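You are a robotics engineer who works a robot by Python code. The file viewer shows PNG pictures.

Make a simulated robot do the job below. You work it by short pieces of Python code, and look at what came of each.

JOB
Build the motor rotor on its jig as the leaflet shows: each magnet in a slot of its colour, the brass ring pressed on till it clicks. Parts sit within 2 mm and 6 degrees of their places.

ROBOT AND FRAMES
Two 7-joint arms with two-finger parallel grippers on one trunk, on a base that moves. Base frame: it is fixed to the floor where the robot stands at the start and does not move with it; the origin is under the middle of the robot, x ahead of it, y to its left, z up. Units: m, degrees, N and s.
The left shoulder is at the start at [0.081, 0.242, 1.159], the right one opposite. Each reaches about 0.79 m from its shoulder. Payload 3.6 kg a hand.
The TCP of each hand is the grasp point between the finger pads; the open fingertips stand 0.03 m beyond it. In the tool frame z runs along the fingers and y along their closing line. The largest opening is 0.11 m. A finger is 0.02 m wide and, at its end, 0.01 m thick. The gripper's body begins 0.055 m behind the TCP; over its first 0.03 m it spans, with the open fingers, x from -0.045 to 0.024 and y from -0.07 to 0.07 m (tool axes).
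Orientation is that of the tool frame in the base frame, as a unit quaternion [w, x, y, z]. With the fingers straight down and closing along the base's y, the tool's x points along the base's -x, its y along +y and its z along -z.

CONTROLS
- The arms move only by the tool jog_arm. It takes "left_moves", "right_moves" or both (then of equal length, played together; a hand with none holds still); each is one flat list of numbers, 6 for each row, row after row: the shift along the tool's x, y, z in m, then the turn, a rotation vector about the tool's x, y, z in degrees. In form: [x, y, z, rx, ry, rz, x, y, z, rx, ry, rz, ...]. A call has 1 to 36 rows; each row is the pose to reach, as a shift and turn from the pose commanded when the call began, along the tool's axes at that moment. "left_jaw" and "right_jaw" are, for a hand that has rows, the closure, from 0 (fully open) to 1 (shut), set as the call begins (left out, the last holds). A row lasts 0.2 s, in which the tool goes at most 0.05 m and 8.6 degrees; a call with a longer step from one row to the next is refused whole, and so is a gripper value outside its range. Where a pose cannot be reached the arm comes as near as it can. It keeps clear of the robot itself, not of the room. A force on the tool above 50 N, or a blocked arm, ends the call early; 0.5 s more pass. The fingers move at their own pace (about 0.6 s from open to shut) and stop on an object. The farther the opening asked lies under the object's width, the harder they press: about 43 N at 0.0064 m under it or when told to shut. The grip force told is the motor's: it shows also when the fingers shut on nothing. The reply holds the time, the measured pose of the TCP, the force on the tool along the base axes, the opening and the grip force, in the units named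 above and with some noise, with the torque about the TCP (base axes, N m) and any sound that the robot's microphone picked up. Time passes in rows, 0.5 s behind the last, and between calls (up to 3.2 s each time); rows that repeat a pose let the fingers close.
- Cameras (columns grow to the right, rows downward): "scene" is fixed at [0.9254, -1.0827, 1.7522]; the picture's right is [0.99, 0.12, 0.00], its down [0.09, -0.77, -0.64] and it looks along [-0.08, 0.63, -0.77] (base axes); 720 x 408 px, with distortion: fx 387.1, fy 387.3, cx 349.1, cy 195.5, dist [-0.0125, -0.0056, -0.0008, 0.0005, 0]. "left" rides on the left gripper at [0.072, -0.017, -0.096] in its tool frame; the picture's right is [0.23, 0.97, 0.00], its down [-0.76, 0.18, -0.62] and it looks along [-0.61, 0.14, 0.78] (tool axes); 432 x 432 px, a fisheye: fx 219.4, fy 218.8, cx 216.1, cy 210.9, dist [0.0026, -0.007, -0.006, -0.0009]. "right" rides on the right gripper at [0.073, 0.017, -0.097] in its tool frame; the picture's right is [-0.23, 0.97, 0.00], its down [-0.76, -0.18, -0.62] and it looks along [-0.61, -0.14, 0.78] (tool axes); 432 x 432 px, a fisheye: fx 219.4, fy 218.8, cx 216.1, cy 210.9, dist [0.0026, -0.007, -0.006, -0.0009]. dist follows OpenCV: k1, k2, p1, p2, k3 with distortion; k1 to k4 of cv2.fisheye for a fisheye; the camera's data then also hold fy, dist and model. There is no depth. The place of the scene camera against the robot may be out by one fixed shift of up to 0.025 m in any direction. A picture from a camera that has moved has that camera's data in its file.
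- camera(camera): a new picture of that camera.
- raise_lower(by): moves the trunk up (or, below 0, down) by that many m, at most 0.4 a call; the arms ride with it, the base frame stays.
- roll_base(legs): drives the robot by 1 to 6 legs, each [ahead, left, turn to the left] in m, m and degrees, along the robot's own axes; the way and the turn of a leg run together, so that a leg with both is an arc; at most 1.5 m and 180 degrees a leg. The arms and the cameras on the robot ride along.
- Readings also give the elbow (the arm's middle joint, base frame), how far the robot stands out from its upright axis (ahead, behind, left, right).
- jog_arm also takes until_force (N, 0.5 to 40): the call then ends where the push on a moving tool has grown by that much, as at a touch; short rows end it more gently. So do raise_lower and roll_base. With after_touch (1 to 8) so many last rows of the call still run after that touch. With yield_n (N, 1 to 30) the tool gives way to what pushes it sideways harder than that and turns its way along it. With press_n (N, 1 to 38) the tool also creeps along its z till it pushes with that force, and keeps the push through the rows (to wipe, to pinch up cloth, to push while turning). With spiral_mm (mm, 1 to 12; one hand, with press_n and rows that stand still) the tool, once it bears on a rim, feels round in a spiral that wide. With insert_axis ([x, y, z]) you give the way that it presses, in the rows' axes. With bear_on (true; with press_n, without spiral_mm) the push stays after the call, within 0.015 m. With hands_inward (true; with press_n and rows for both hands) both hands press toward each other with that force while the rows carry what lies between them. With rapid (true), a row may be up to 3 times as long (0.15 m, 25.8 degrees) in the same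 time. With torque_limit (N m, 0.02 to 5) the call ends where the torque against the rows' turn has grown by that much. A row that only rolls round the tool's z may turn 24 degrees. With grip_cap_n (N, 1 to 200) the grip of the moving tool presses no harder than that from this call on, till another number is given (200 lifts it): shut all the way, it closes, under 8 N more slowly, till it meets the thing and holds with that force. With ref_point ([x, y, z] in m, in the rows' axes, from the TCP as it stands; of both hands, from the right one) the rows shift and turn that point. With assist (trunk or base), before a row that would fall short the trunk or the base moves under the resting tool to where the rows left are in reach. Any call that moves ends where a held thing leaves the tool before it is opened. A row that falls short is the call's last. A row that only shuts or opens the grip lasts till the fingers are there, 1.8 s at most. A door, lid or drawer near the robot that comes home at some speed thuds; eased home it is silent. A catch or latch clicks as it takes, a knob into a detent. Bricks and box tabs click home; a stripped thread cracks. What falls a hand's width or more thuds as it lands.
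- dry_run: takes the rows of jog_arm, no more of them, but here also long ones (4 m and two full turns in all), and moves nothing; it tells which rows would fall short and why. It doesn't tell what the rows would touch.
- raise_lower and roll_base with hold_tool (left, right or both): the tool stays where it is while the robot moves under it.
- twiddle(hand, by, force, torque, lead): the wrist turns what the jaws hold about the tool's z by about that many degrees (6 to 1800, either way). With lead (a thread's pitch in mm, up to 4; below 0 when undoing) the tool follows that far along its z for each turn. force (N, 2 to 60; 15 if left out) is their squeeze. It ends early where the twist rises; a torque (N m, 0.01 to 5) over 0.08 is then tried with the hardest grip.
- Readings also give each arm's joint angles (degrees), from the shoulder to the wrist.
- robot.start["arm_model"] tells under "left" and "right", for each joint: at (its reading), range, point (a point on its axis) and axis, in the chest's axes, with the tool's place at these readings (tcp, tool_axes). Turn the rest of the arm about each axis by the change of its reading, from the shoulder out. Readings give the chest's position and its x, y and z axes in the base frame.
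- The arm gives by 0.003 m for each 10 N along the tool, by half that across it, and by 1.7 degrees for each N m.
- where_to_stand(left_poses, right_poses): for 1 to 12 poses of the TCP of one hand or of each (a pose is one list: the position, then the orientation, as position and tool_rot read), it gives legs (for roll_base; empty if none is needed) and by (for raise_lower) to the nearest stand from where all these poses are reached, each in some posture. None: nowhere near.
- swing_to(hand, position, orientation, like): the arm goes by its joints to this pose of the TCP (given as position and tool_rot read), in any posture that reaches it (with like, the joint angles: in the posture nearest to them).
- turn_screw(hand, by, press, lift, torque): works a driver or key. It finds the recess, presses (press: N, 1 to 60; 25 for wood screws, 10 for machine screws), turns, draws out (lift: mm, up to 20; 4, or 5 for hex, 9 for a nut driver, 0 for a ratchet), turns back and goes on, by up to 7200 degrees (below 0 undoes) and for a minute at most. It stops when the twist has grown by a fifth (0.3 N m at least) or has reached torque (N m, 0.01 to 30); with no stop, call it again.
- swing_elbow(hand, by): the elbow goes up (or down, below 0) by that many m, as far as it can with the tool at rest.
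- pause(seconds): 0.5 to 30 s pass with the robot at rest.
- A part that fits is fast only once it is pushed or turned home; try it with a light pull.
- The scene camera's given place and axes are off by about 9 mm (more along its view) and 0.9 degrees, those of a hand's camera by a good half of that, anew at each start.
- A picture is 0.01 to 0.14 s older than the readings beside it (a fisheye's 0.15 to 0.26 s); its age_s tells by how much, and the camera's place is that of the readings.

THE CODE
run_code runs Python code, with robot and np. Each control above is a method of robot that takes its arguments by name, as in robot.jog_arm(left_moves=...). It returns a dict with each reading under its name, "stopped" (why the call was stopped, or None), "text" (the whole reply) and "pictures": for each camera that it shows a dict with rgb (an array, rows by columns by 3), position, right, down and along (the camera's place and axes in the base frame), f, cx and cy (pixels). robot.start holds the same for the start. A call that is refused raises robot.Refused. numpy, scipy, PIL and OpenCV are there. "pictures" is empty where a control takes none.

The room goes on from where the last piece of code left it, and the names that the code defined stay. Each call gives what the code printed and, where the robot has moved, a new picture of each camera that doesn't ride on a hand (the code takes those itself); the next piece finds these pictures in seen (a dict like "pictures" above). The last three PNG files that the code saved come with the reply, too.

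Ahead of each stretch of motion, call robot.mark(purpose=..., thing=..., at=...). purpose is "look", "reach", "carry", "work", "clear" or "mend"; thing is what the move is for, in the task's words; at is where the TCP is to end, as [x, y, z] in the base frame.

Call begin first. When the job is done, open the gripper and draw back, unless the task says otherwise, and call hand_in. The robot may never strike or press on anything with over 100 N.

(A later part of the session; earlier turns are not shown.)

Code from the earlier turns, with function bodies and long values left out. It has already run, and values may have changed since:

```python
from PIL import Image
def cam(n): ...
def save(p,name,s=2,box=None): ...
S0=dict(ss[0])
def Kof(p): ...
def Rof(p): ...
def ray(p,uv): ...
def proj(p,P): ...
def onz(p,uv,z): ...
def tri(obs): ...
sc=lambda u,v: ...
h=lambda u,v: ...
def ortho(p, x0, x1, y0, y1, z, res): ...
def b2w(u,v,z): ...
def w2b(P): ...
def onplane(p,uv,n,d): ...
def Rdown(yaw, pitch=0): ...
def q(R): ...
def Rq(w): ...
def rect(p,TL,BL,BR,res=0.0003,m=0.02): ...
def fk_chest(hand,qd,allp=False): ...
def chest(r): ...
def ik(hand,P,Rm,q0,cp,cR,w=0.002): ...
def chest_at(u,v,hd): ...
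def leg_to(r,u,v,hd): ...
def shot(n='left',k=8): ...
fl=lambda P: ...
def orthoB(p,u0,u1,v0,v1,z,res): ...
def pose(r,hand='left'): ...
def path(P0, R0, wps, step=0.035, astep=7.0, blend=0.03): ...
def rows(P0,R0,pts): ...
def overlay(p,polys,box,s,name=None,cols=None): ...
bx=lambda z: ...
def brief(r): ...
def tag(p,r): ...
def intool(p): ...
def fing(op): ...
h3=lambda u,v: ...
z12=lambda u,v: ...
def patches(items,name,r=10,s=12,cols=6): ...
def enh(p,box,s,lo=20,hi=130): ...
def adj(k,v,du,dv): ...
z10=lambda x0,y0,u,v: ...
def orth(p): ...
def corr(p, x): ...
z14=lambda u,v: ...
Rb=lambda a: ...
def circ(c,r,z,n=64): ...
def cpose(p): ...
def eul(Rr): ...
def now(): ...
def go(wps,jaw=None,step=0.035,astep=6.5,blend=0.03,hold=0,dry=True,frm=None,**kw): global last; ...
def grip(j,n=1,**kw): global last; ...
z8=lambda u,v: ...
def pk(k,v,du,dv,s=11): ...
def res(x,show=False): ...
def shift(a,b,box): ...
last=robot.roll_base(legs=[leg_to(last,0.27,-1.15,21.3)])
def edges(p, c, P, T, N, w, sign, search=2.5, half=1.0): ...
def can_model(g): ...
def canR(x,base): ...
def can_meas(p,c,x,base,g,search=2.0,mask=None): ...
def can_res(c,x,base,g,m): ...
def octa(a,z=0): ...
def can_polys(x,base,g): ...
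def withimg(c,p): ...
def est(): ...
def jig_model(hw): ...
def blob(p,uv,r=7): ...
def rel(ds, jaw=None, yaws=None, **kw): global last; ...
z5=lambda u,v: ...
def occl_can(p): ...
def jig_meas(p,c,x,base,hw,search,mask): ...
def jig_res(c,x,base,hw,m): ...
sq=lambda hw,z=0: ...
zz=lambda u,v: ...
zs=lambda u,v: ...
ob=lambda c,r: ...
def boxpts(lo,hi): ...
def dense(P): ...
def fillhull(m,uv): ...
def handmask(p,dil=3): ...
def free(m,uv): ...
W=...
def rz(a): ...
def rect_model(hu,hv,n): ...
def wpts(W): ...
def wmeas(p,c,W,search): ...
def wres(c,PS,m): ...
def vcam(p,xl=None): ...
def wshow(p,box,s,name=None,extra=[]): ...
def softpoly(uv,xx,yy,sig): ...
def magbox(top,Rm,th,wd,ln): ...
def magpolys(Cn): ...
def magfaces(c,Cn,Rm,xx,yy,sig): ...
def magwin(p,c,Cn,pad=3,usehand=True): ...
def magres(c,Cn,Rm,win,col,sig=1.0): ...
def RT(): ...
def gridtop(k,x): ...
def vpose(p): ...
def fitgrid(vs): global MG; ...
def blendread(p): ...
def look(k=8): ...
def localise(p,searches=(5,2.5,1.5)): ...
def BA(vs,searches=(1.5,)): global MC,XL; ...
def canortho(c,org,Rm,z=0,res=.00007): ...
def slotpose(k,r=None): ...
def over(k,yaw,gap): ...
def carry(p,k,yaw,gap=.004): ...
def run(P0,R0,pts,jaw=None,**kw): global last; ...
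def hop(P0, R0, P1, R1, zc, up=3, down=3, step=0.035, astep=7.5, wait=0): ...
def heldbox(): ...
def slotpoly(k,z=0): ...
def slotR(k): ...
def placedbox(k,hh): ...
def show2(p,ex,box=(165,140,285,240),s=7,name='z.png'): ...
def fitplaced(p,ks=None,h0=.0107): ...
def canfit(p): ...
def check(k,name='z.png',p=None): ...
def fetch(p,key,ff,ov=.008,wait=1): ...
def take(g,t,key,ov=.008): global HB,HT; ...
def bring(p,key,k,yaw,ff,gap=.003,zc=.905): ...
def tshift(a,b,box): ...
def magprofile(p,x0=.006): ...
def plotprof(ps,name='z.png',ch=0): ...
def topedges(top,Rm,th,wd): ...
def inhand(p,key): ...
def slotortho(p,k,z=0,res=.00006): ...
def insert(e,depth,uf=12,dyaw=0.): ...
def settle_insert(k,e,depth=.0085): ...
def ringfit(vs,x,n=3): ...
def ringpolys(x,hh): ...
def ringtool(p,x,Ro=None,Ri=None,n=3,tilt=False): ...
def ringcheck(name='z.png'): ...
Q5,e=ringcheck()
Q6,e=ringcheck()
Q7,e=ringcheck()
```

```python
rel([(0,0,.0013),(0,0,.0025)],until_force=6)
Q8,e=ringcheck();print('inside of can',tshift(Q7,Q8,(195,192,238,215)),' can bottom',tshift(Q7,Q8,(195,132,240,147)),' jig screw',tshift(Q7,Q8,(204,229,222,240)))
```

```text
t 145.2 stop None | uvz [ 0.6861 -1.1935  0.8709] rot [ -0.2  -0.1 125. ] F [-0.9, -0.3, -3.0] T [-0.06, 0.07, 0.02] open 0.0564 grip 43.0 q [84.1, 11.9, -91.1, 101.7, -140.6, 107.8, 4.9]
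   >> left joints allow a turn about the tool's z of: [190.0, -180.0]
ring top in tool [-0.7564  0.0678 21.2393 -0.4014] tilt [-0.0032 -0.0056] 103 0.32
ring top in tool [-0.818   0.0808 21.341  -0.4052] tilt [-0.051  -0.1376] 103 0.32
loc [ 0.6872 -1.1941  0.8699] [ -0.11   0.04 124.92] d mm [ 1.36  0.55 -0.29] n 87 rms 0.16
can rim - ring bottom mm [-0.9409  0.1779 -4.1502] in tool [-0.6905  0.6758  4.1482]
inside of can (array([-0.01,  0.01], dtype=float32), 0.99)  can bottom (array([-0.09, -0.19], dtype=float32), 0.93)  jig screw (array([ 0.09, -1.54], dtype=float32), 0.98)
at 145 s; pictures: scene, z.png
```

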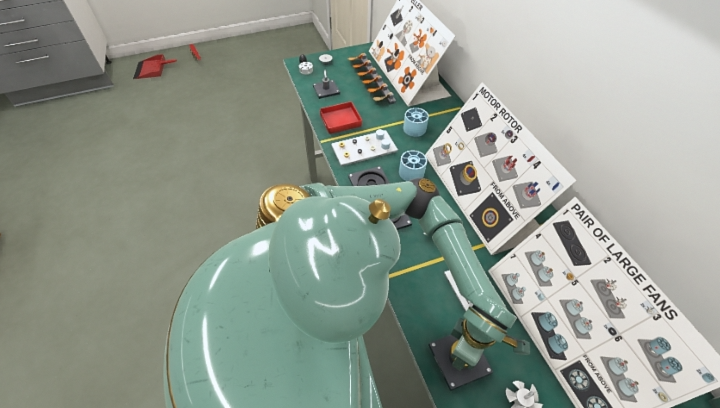

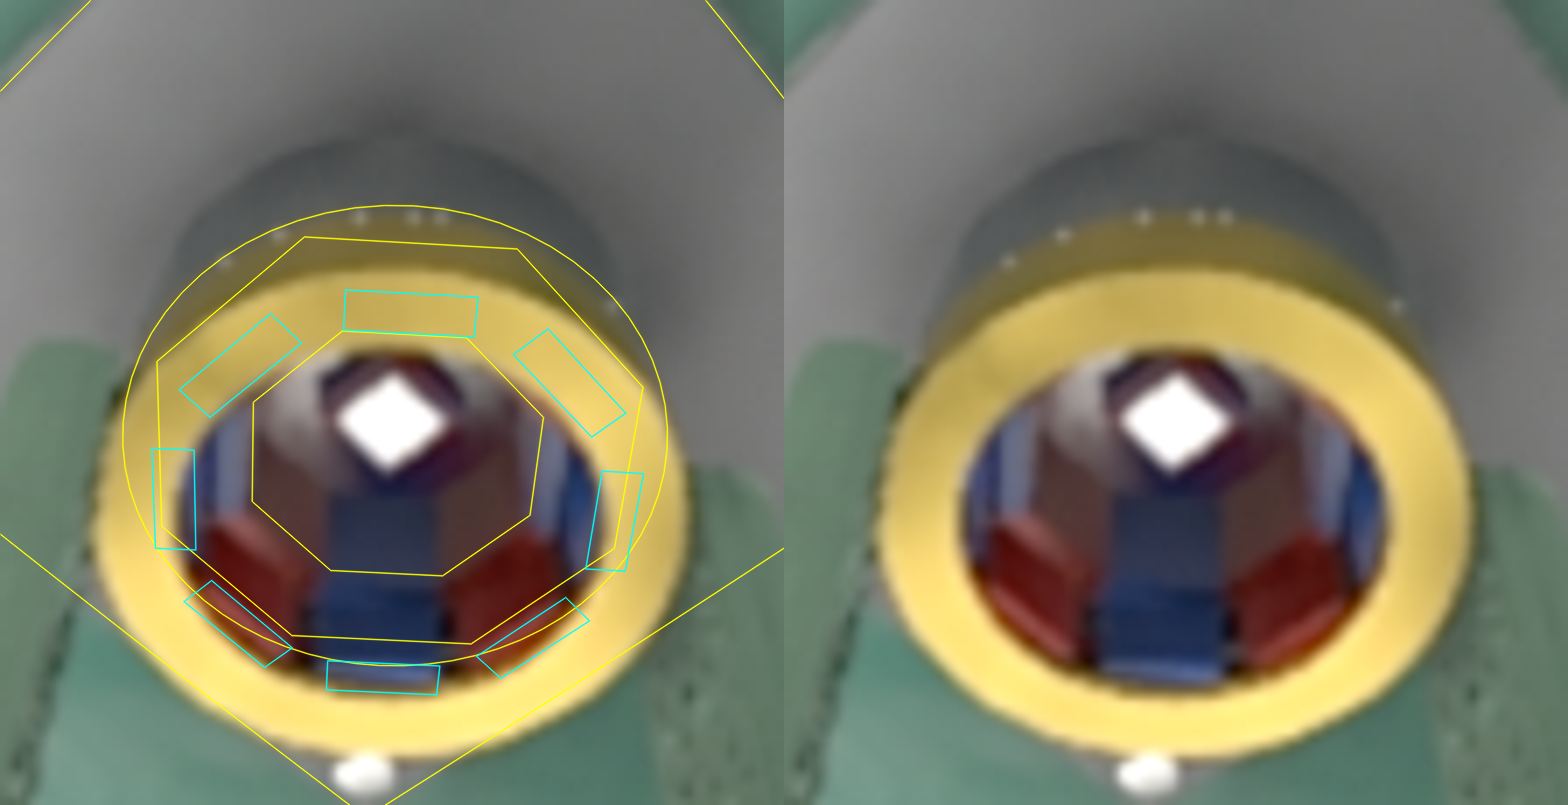

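```python
rel([(0,0,-.002),(0,0,-.004),(0,0,-.0055)],until_force=8)
Q9,e=ringcheck()
assert last['left_ft_force'][2]>-1.5
P,Rr=vpose(Q9);tgt=b2w(.675,-1.17,.96)
robot.mark(purpose='clear',thing='brass ring',at=fl(tgt))
pts=[(P,Rr)]*2+path(P,Rr,[(P+[0,0,.05],Rr),(tgt,Rr)],step=.022,blend=.025)
run(P,Rr,pts+[pts[-1]],jaw=0.0)
F=look();F['ps']=4;F['can']=False;localise(F)
P,Rr=vpose(F);x=ringtool(F,Rr.inv().apply(b2w(W['cu'],W['cv'],W['cz']+.013)-P),tilt=True)
print('ring top',w2b(P+Rr.apply(x[:3])),'jig',W['ju'],W['jv'],W['jz'],'rim',W['cz'])
show2(F,[],(160,75,270,185),7)
S9=shot('scene');Image.fromarray(np.hstack([overlay(S0,[],(280,30,560,408),3),overlay(S9,[],(280,30,560,408),3)])).save('s.png');save(F,'l.png',2)
```

```text
t 146.0 stop None | uvz [ 0.686  -1.1938  0.8675] rot [ -0.3   0.  125.1] F [-3.4, 0.1, 6.4] T [-0.03, 0.03, 0.05] open 0.0564 grip 42.6 q [83.7, 11.9, -91.3, 101.5, -140.8, 107.4, 5.0]
   >> left joints allow a turn about the tool's z of: [190.0, -180.0]
ring top in tool [-0.773   0.0665 21.243  -0.3977] tilt [ 0.0006 -0.006 ] 104 0.3
ring top in tool [-0.8345  0.0833 21.3466 -0.4021] tilt [ 0.0176 -0.1437] 104 0.3
loc [ 0.6871 -1.1943  0.8681] [ -0.15   0.1  125.01] d mm [ 0.91 -0.02  0.71] n 90 rms 0.13
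can rim - ring bottom mm [-0.8923  0.3554 -2.3554] in tool [-0.8094  0.5308  2.3524]
t 149.3 stop None | uvz [ 0.6744 -1.1678  0.9567] rot [ -0.2   0.  125.1] F [0.0, 0.1, 0.1] T [-0.02, 0.0, 0.05] open 0.11 grip 0.1 q [93.5, 16.5, -85.9, 111.2, -133.4, 115.4, 5.3]
   >> left joints allow a turn about the tool's z of: [190.0, -190.0]
loc [ 0.675  -1.1707  0.9564] [ -0.2    0.15 125.08] d mm [ 0.79 -1.93 -0.03] n 108 rms 0.11
ring top in tool [ 25.0872   4.0193 110.0865  -0.2984] tilt [ 0.0312 -1.0223] 120 0.11
ring top [ 0.6865 -1.1937  0.8464] jig 0.68602322847479 -1.1932771153421786 0.8109531507993096 rim 0.832957389608171
at 149 s; pictures: scene, z.png, s.png, l.png
```

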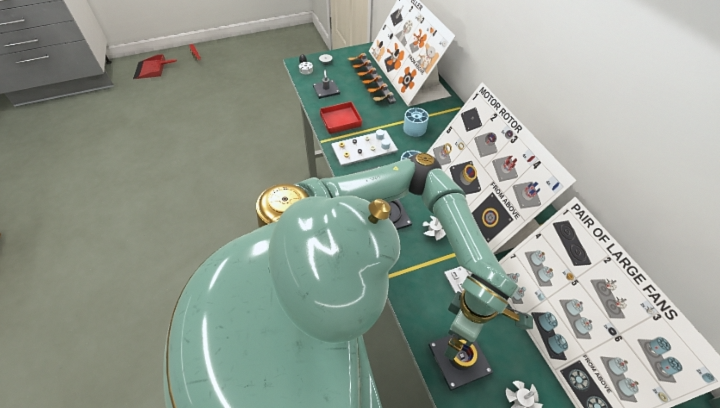

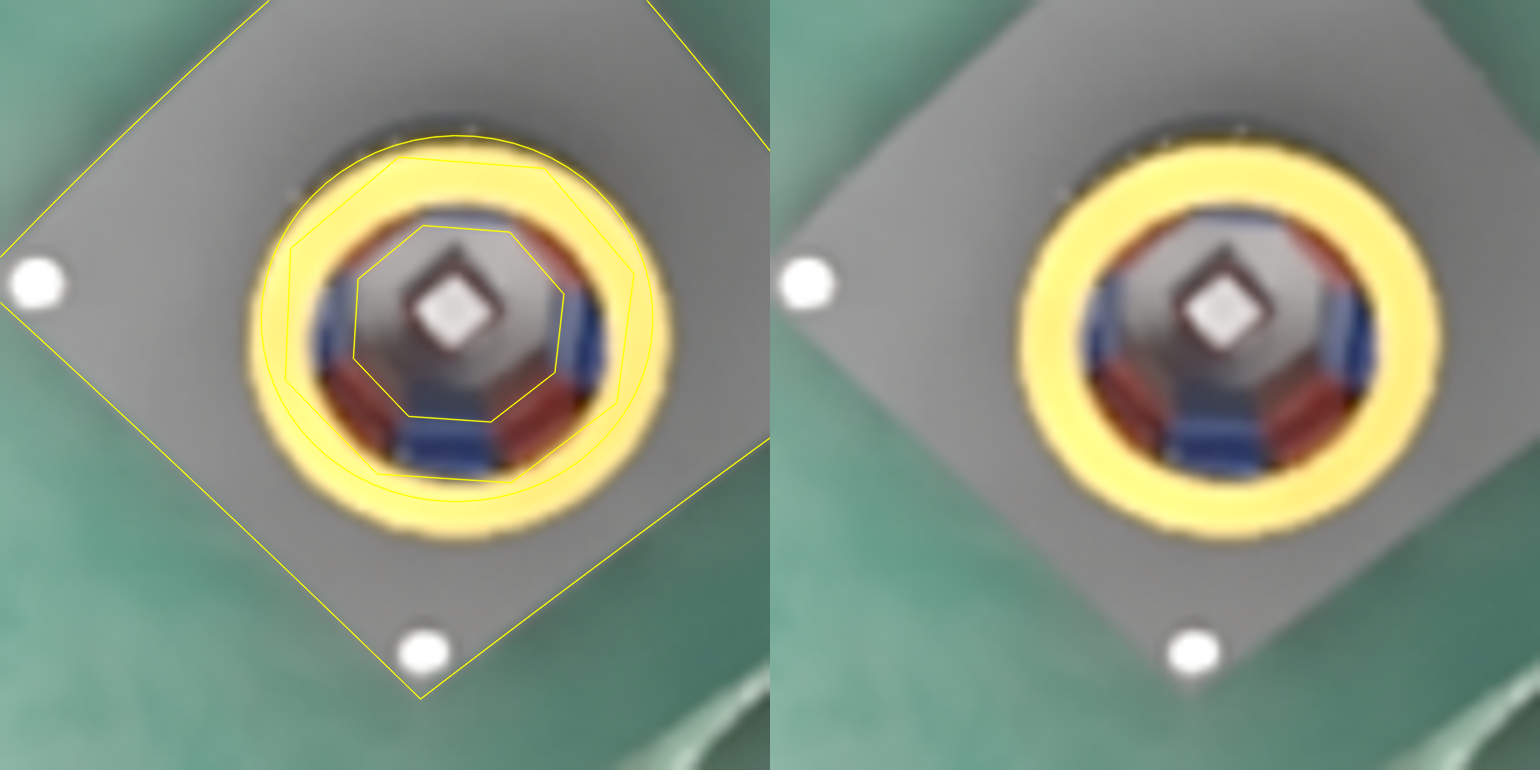

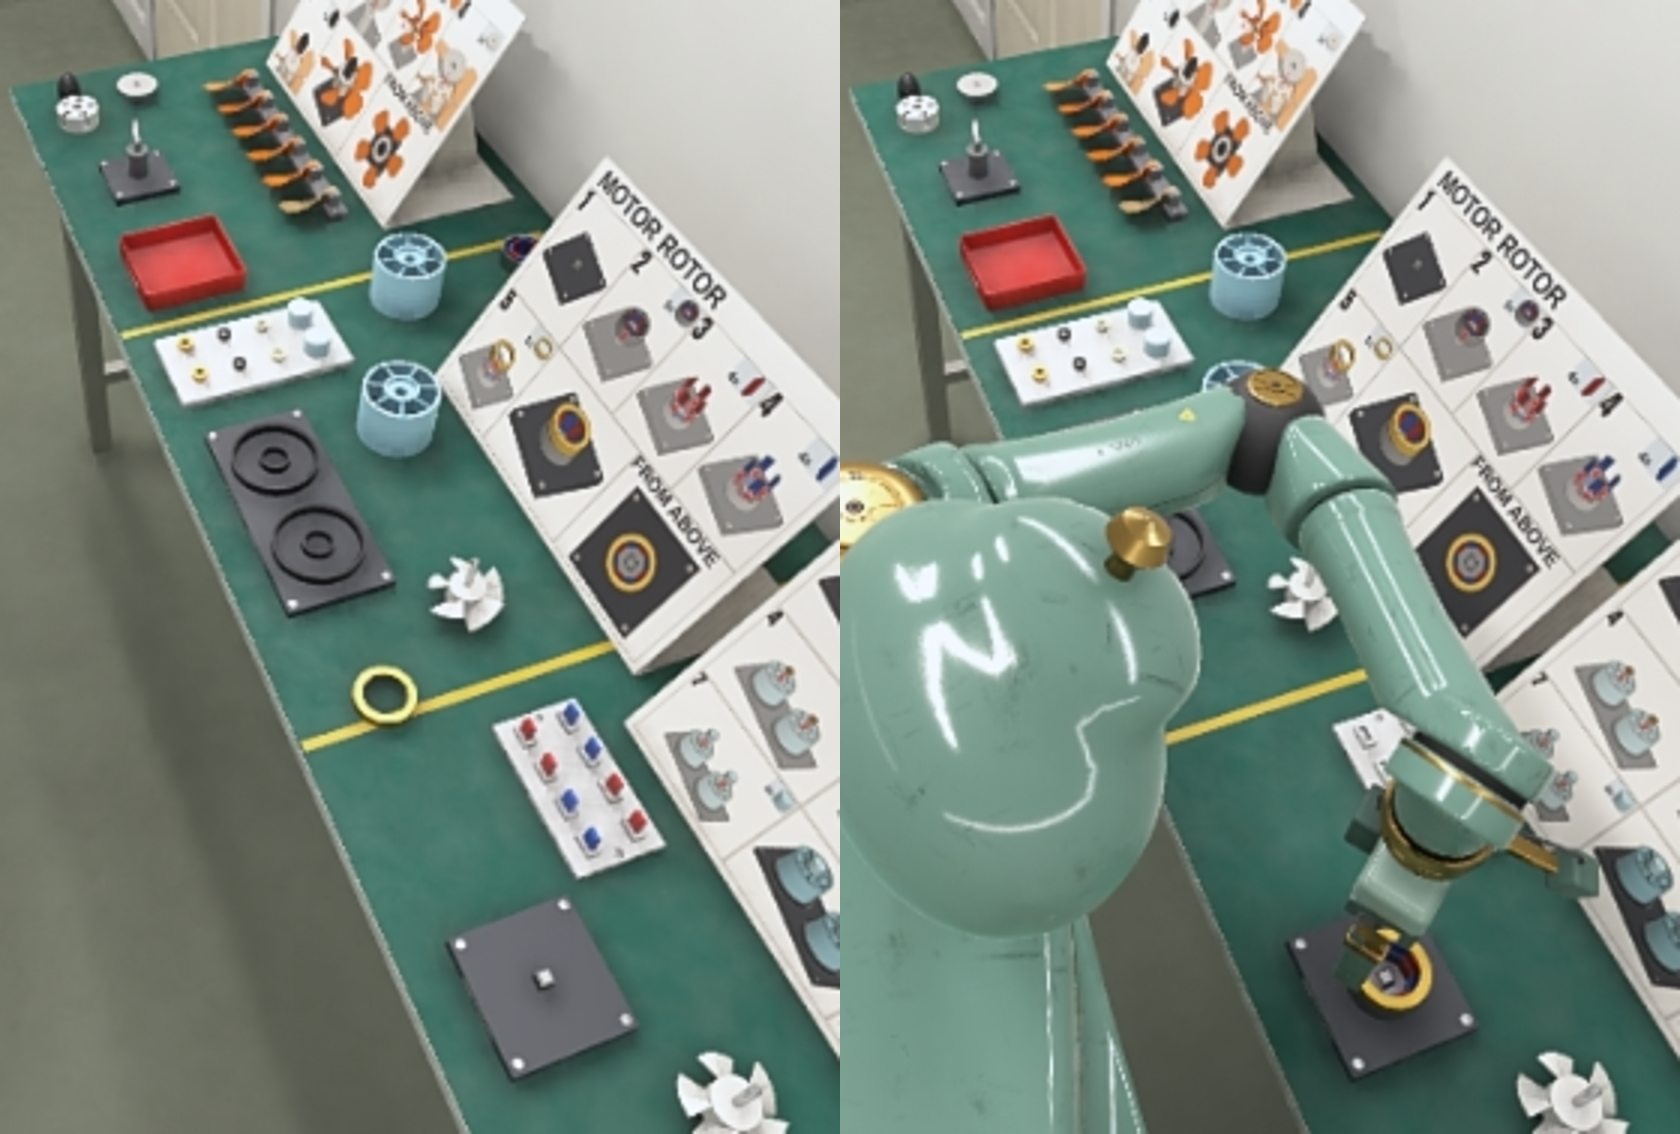

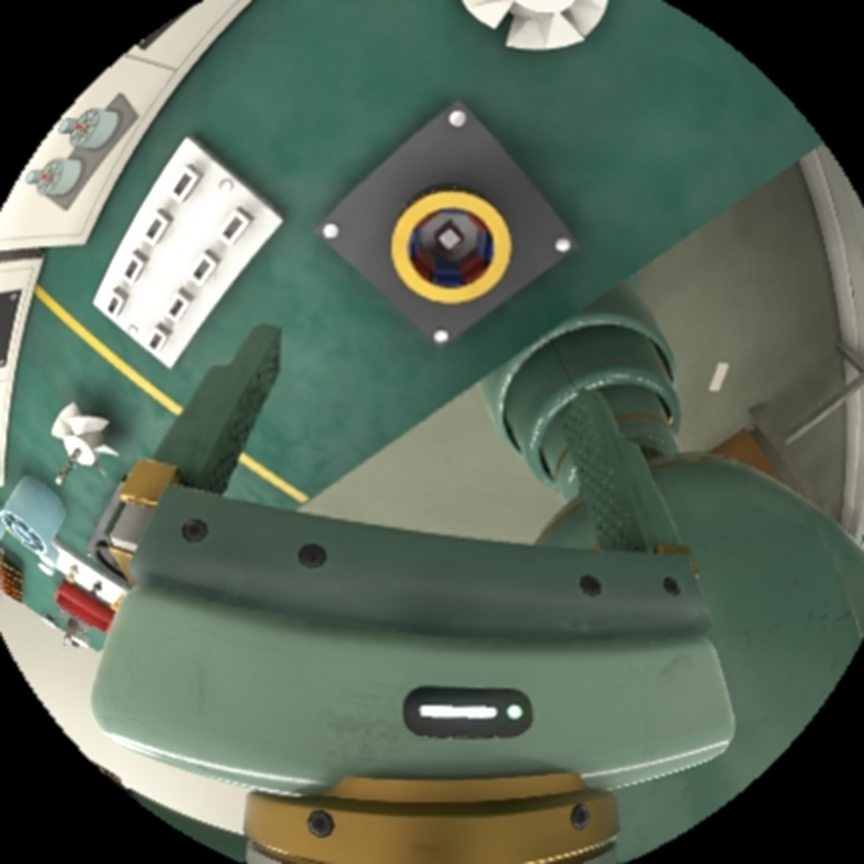

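Request:
hand_in()

```text
Handed in.
```

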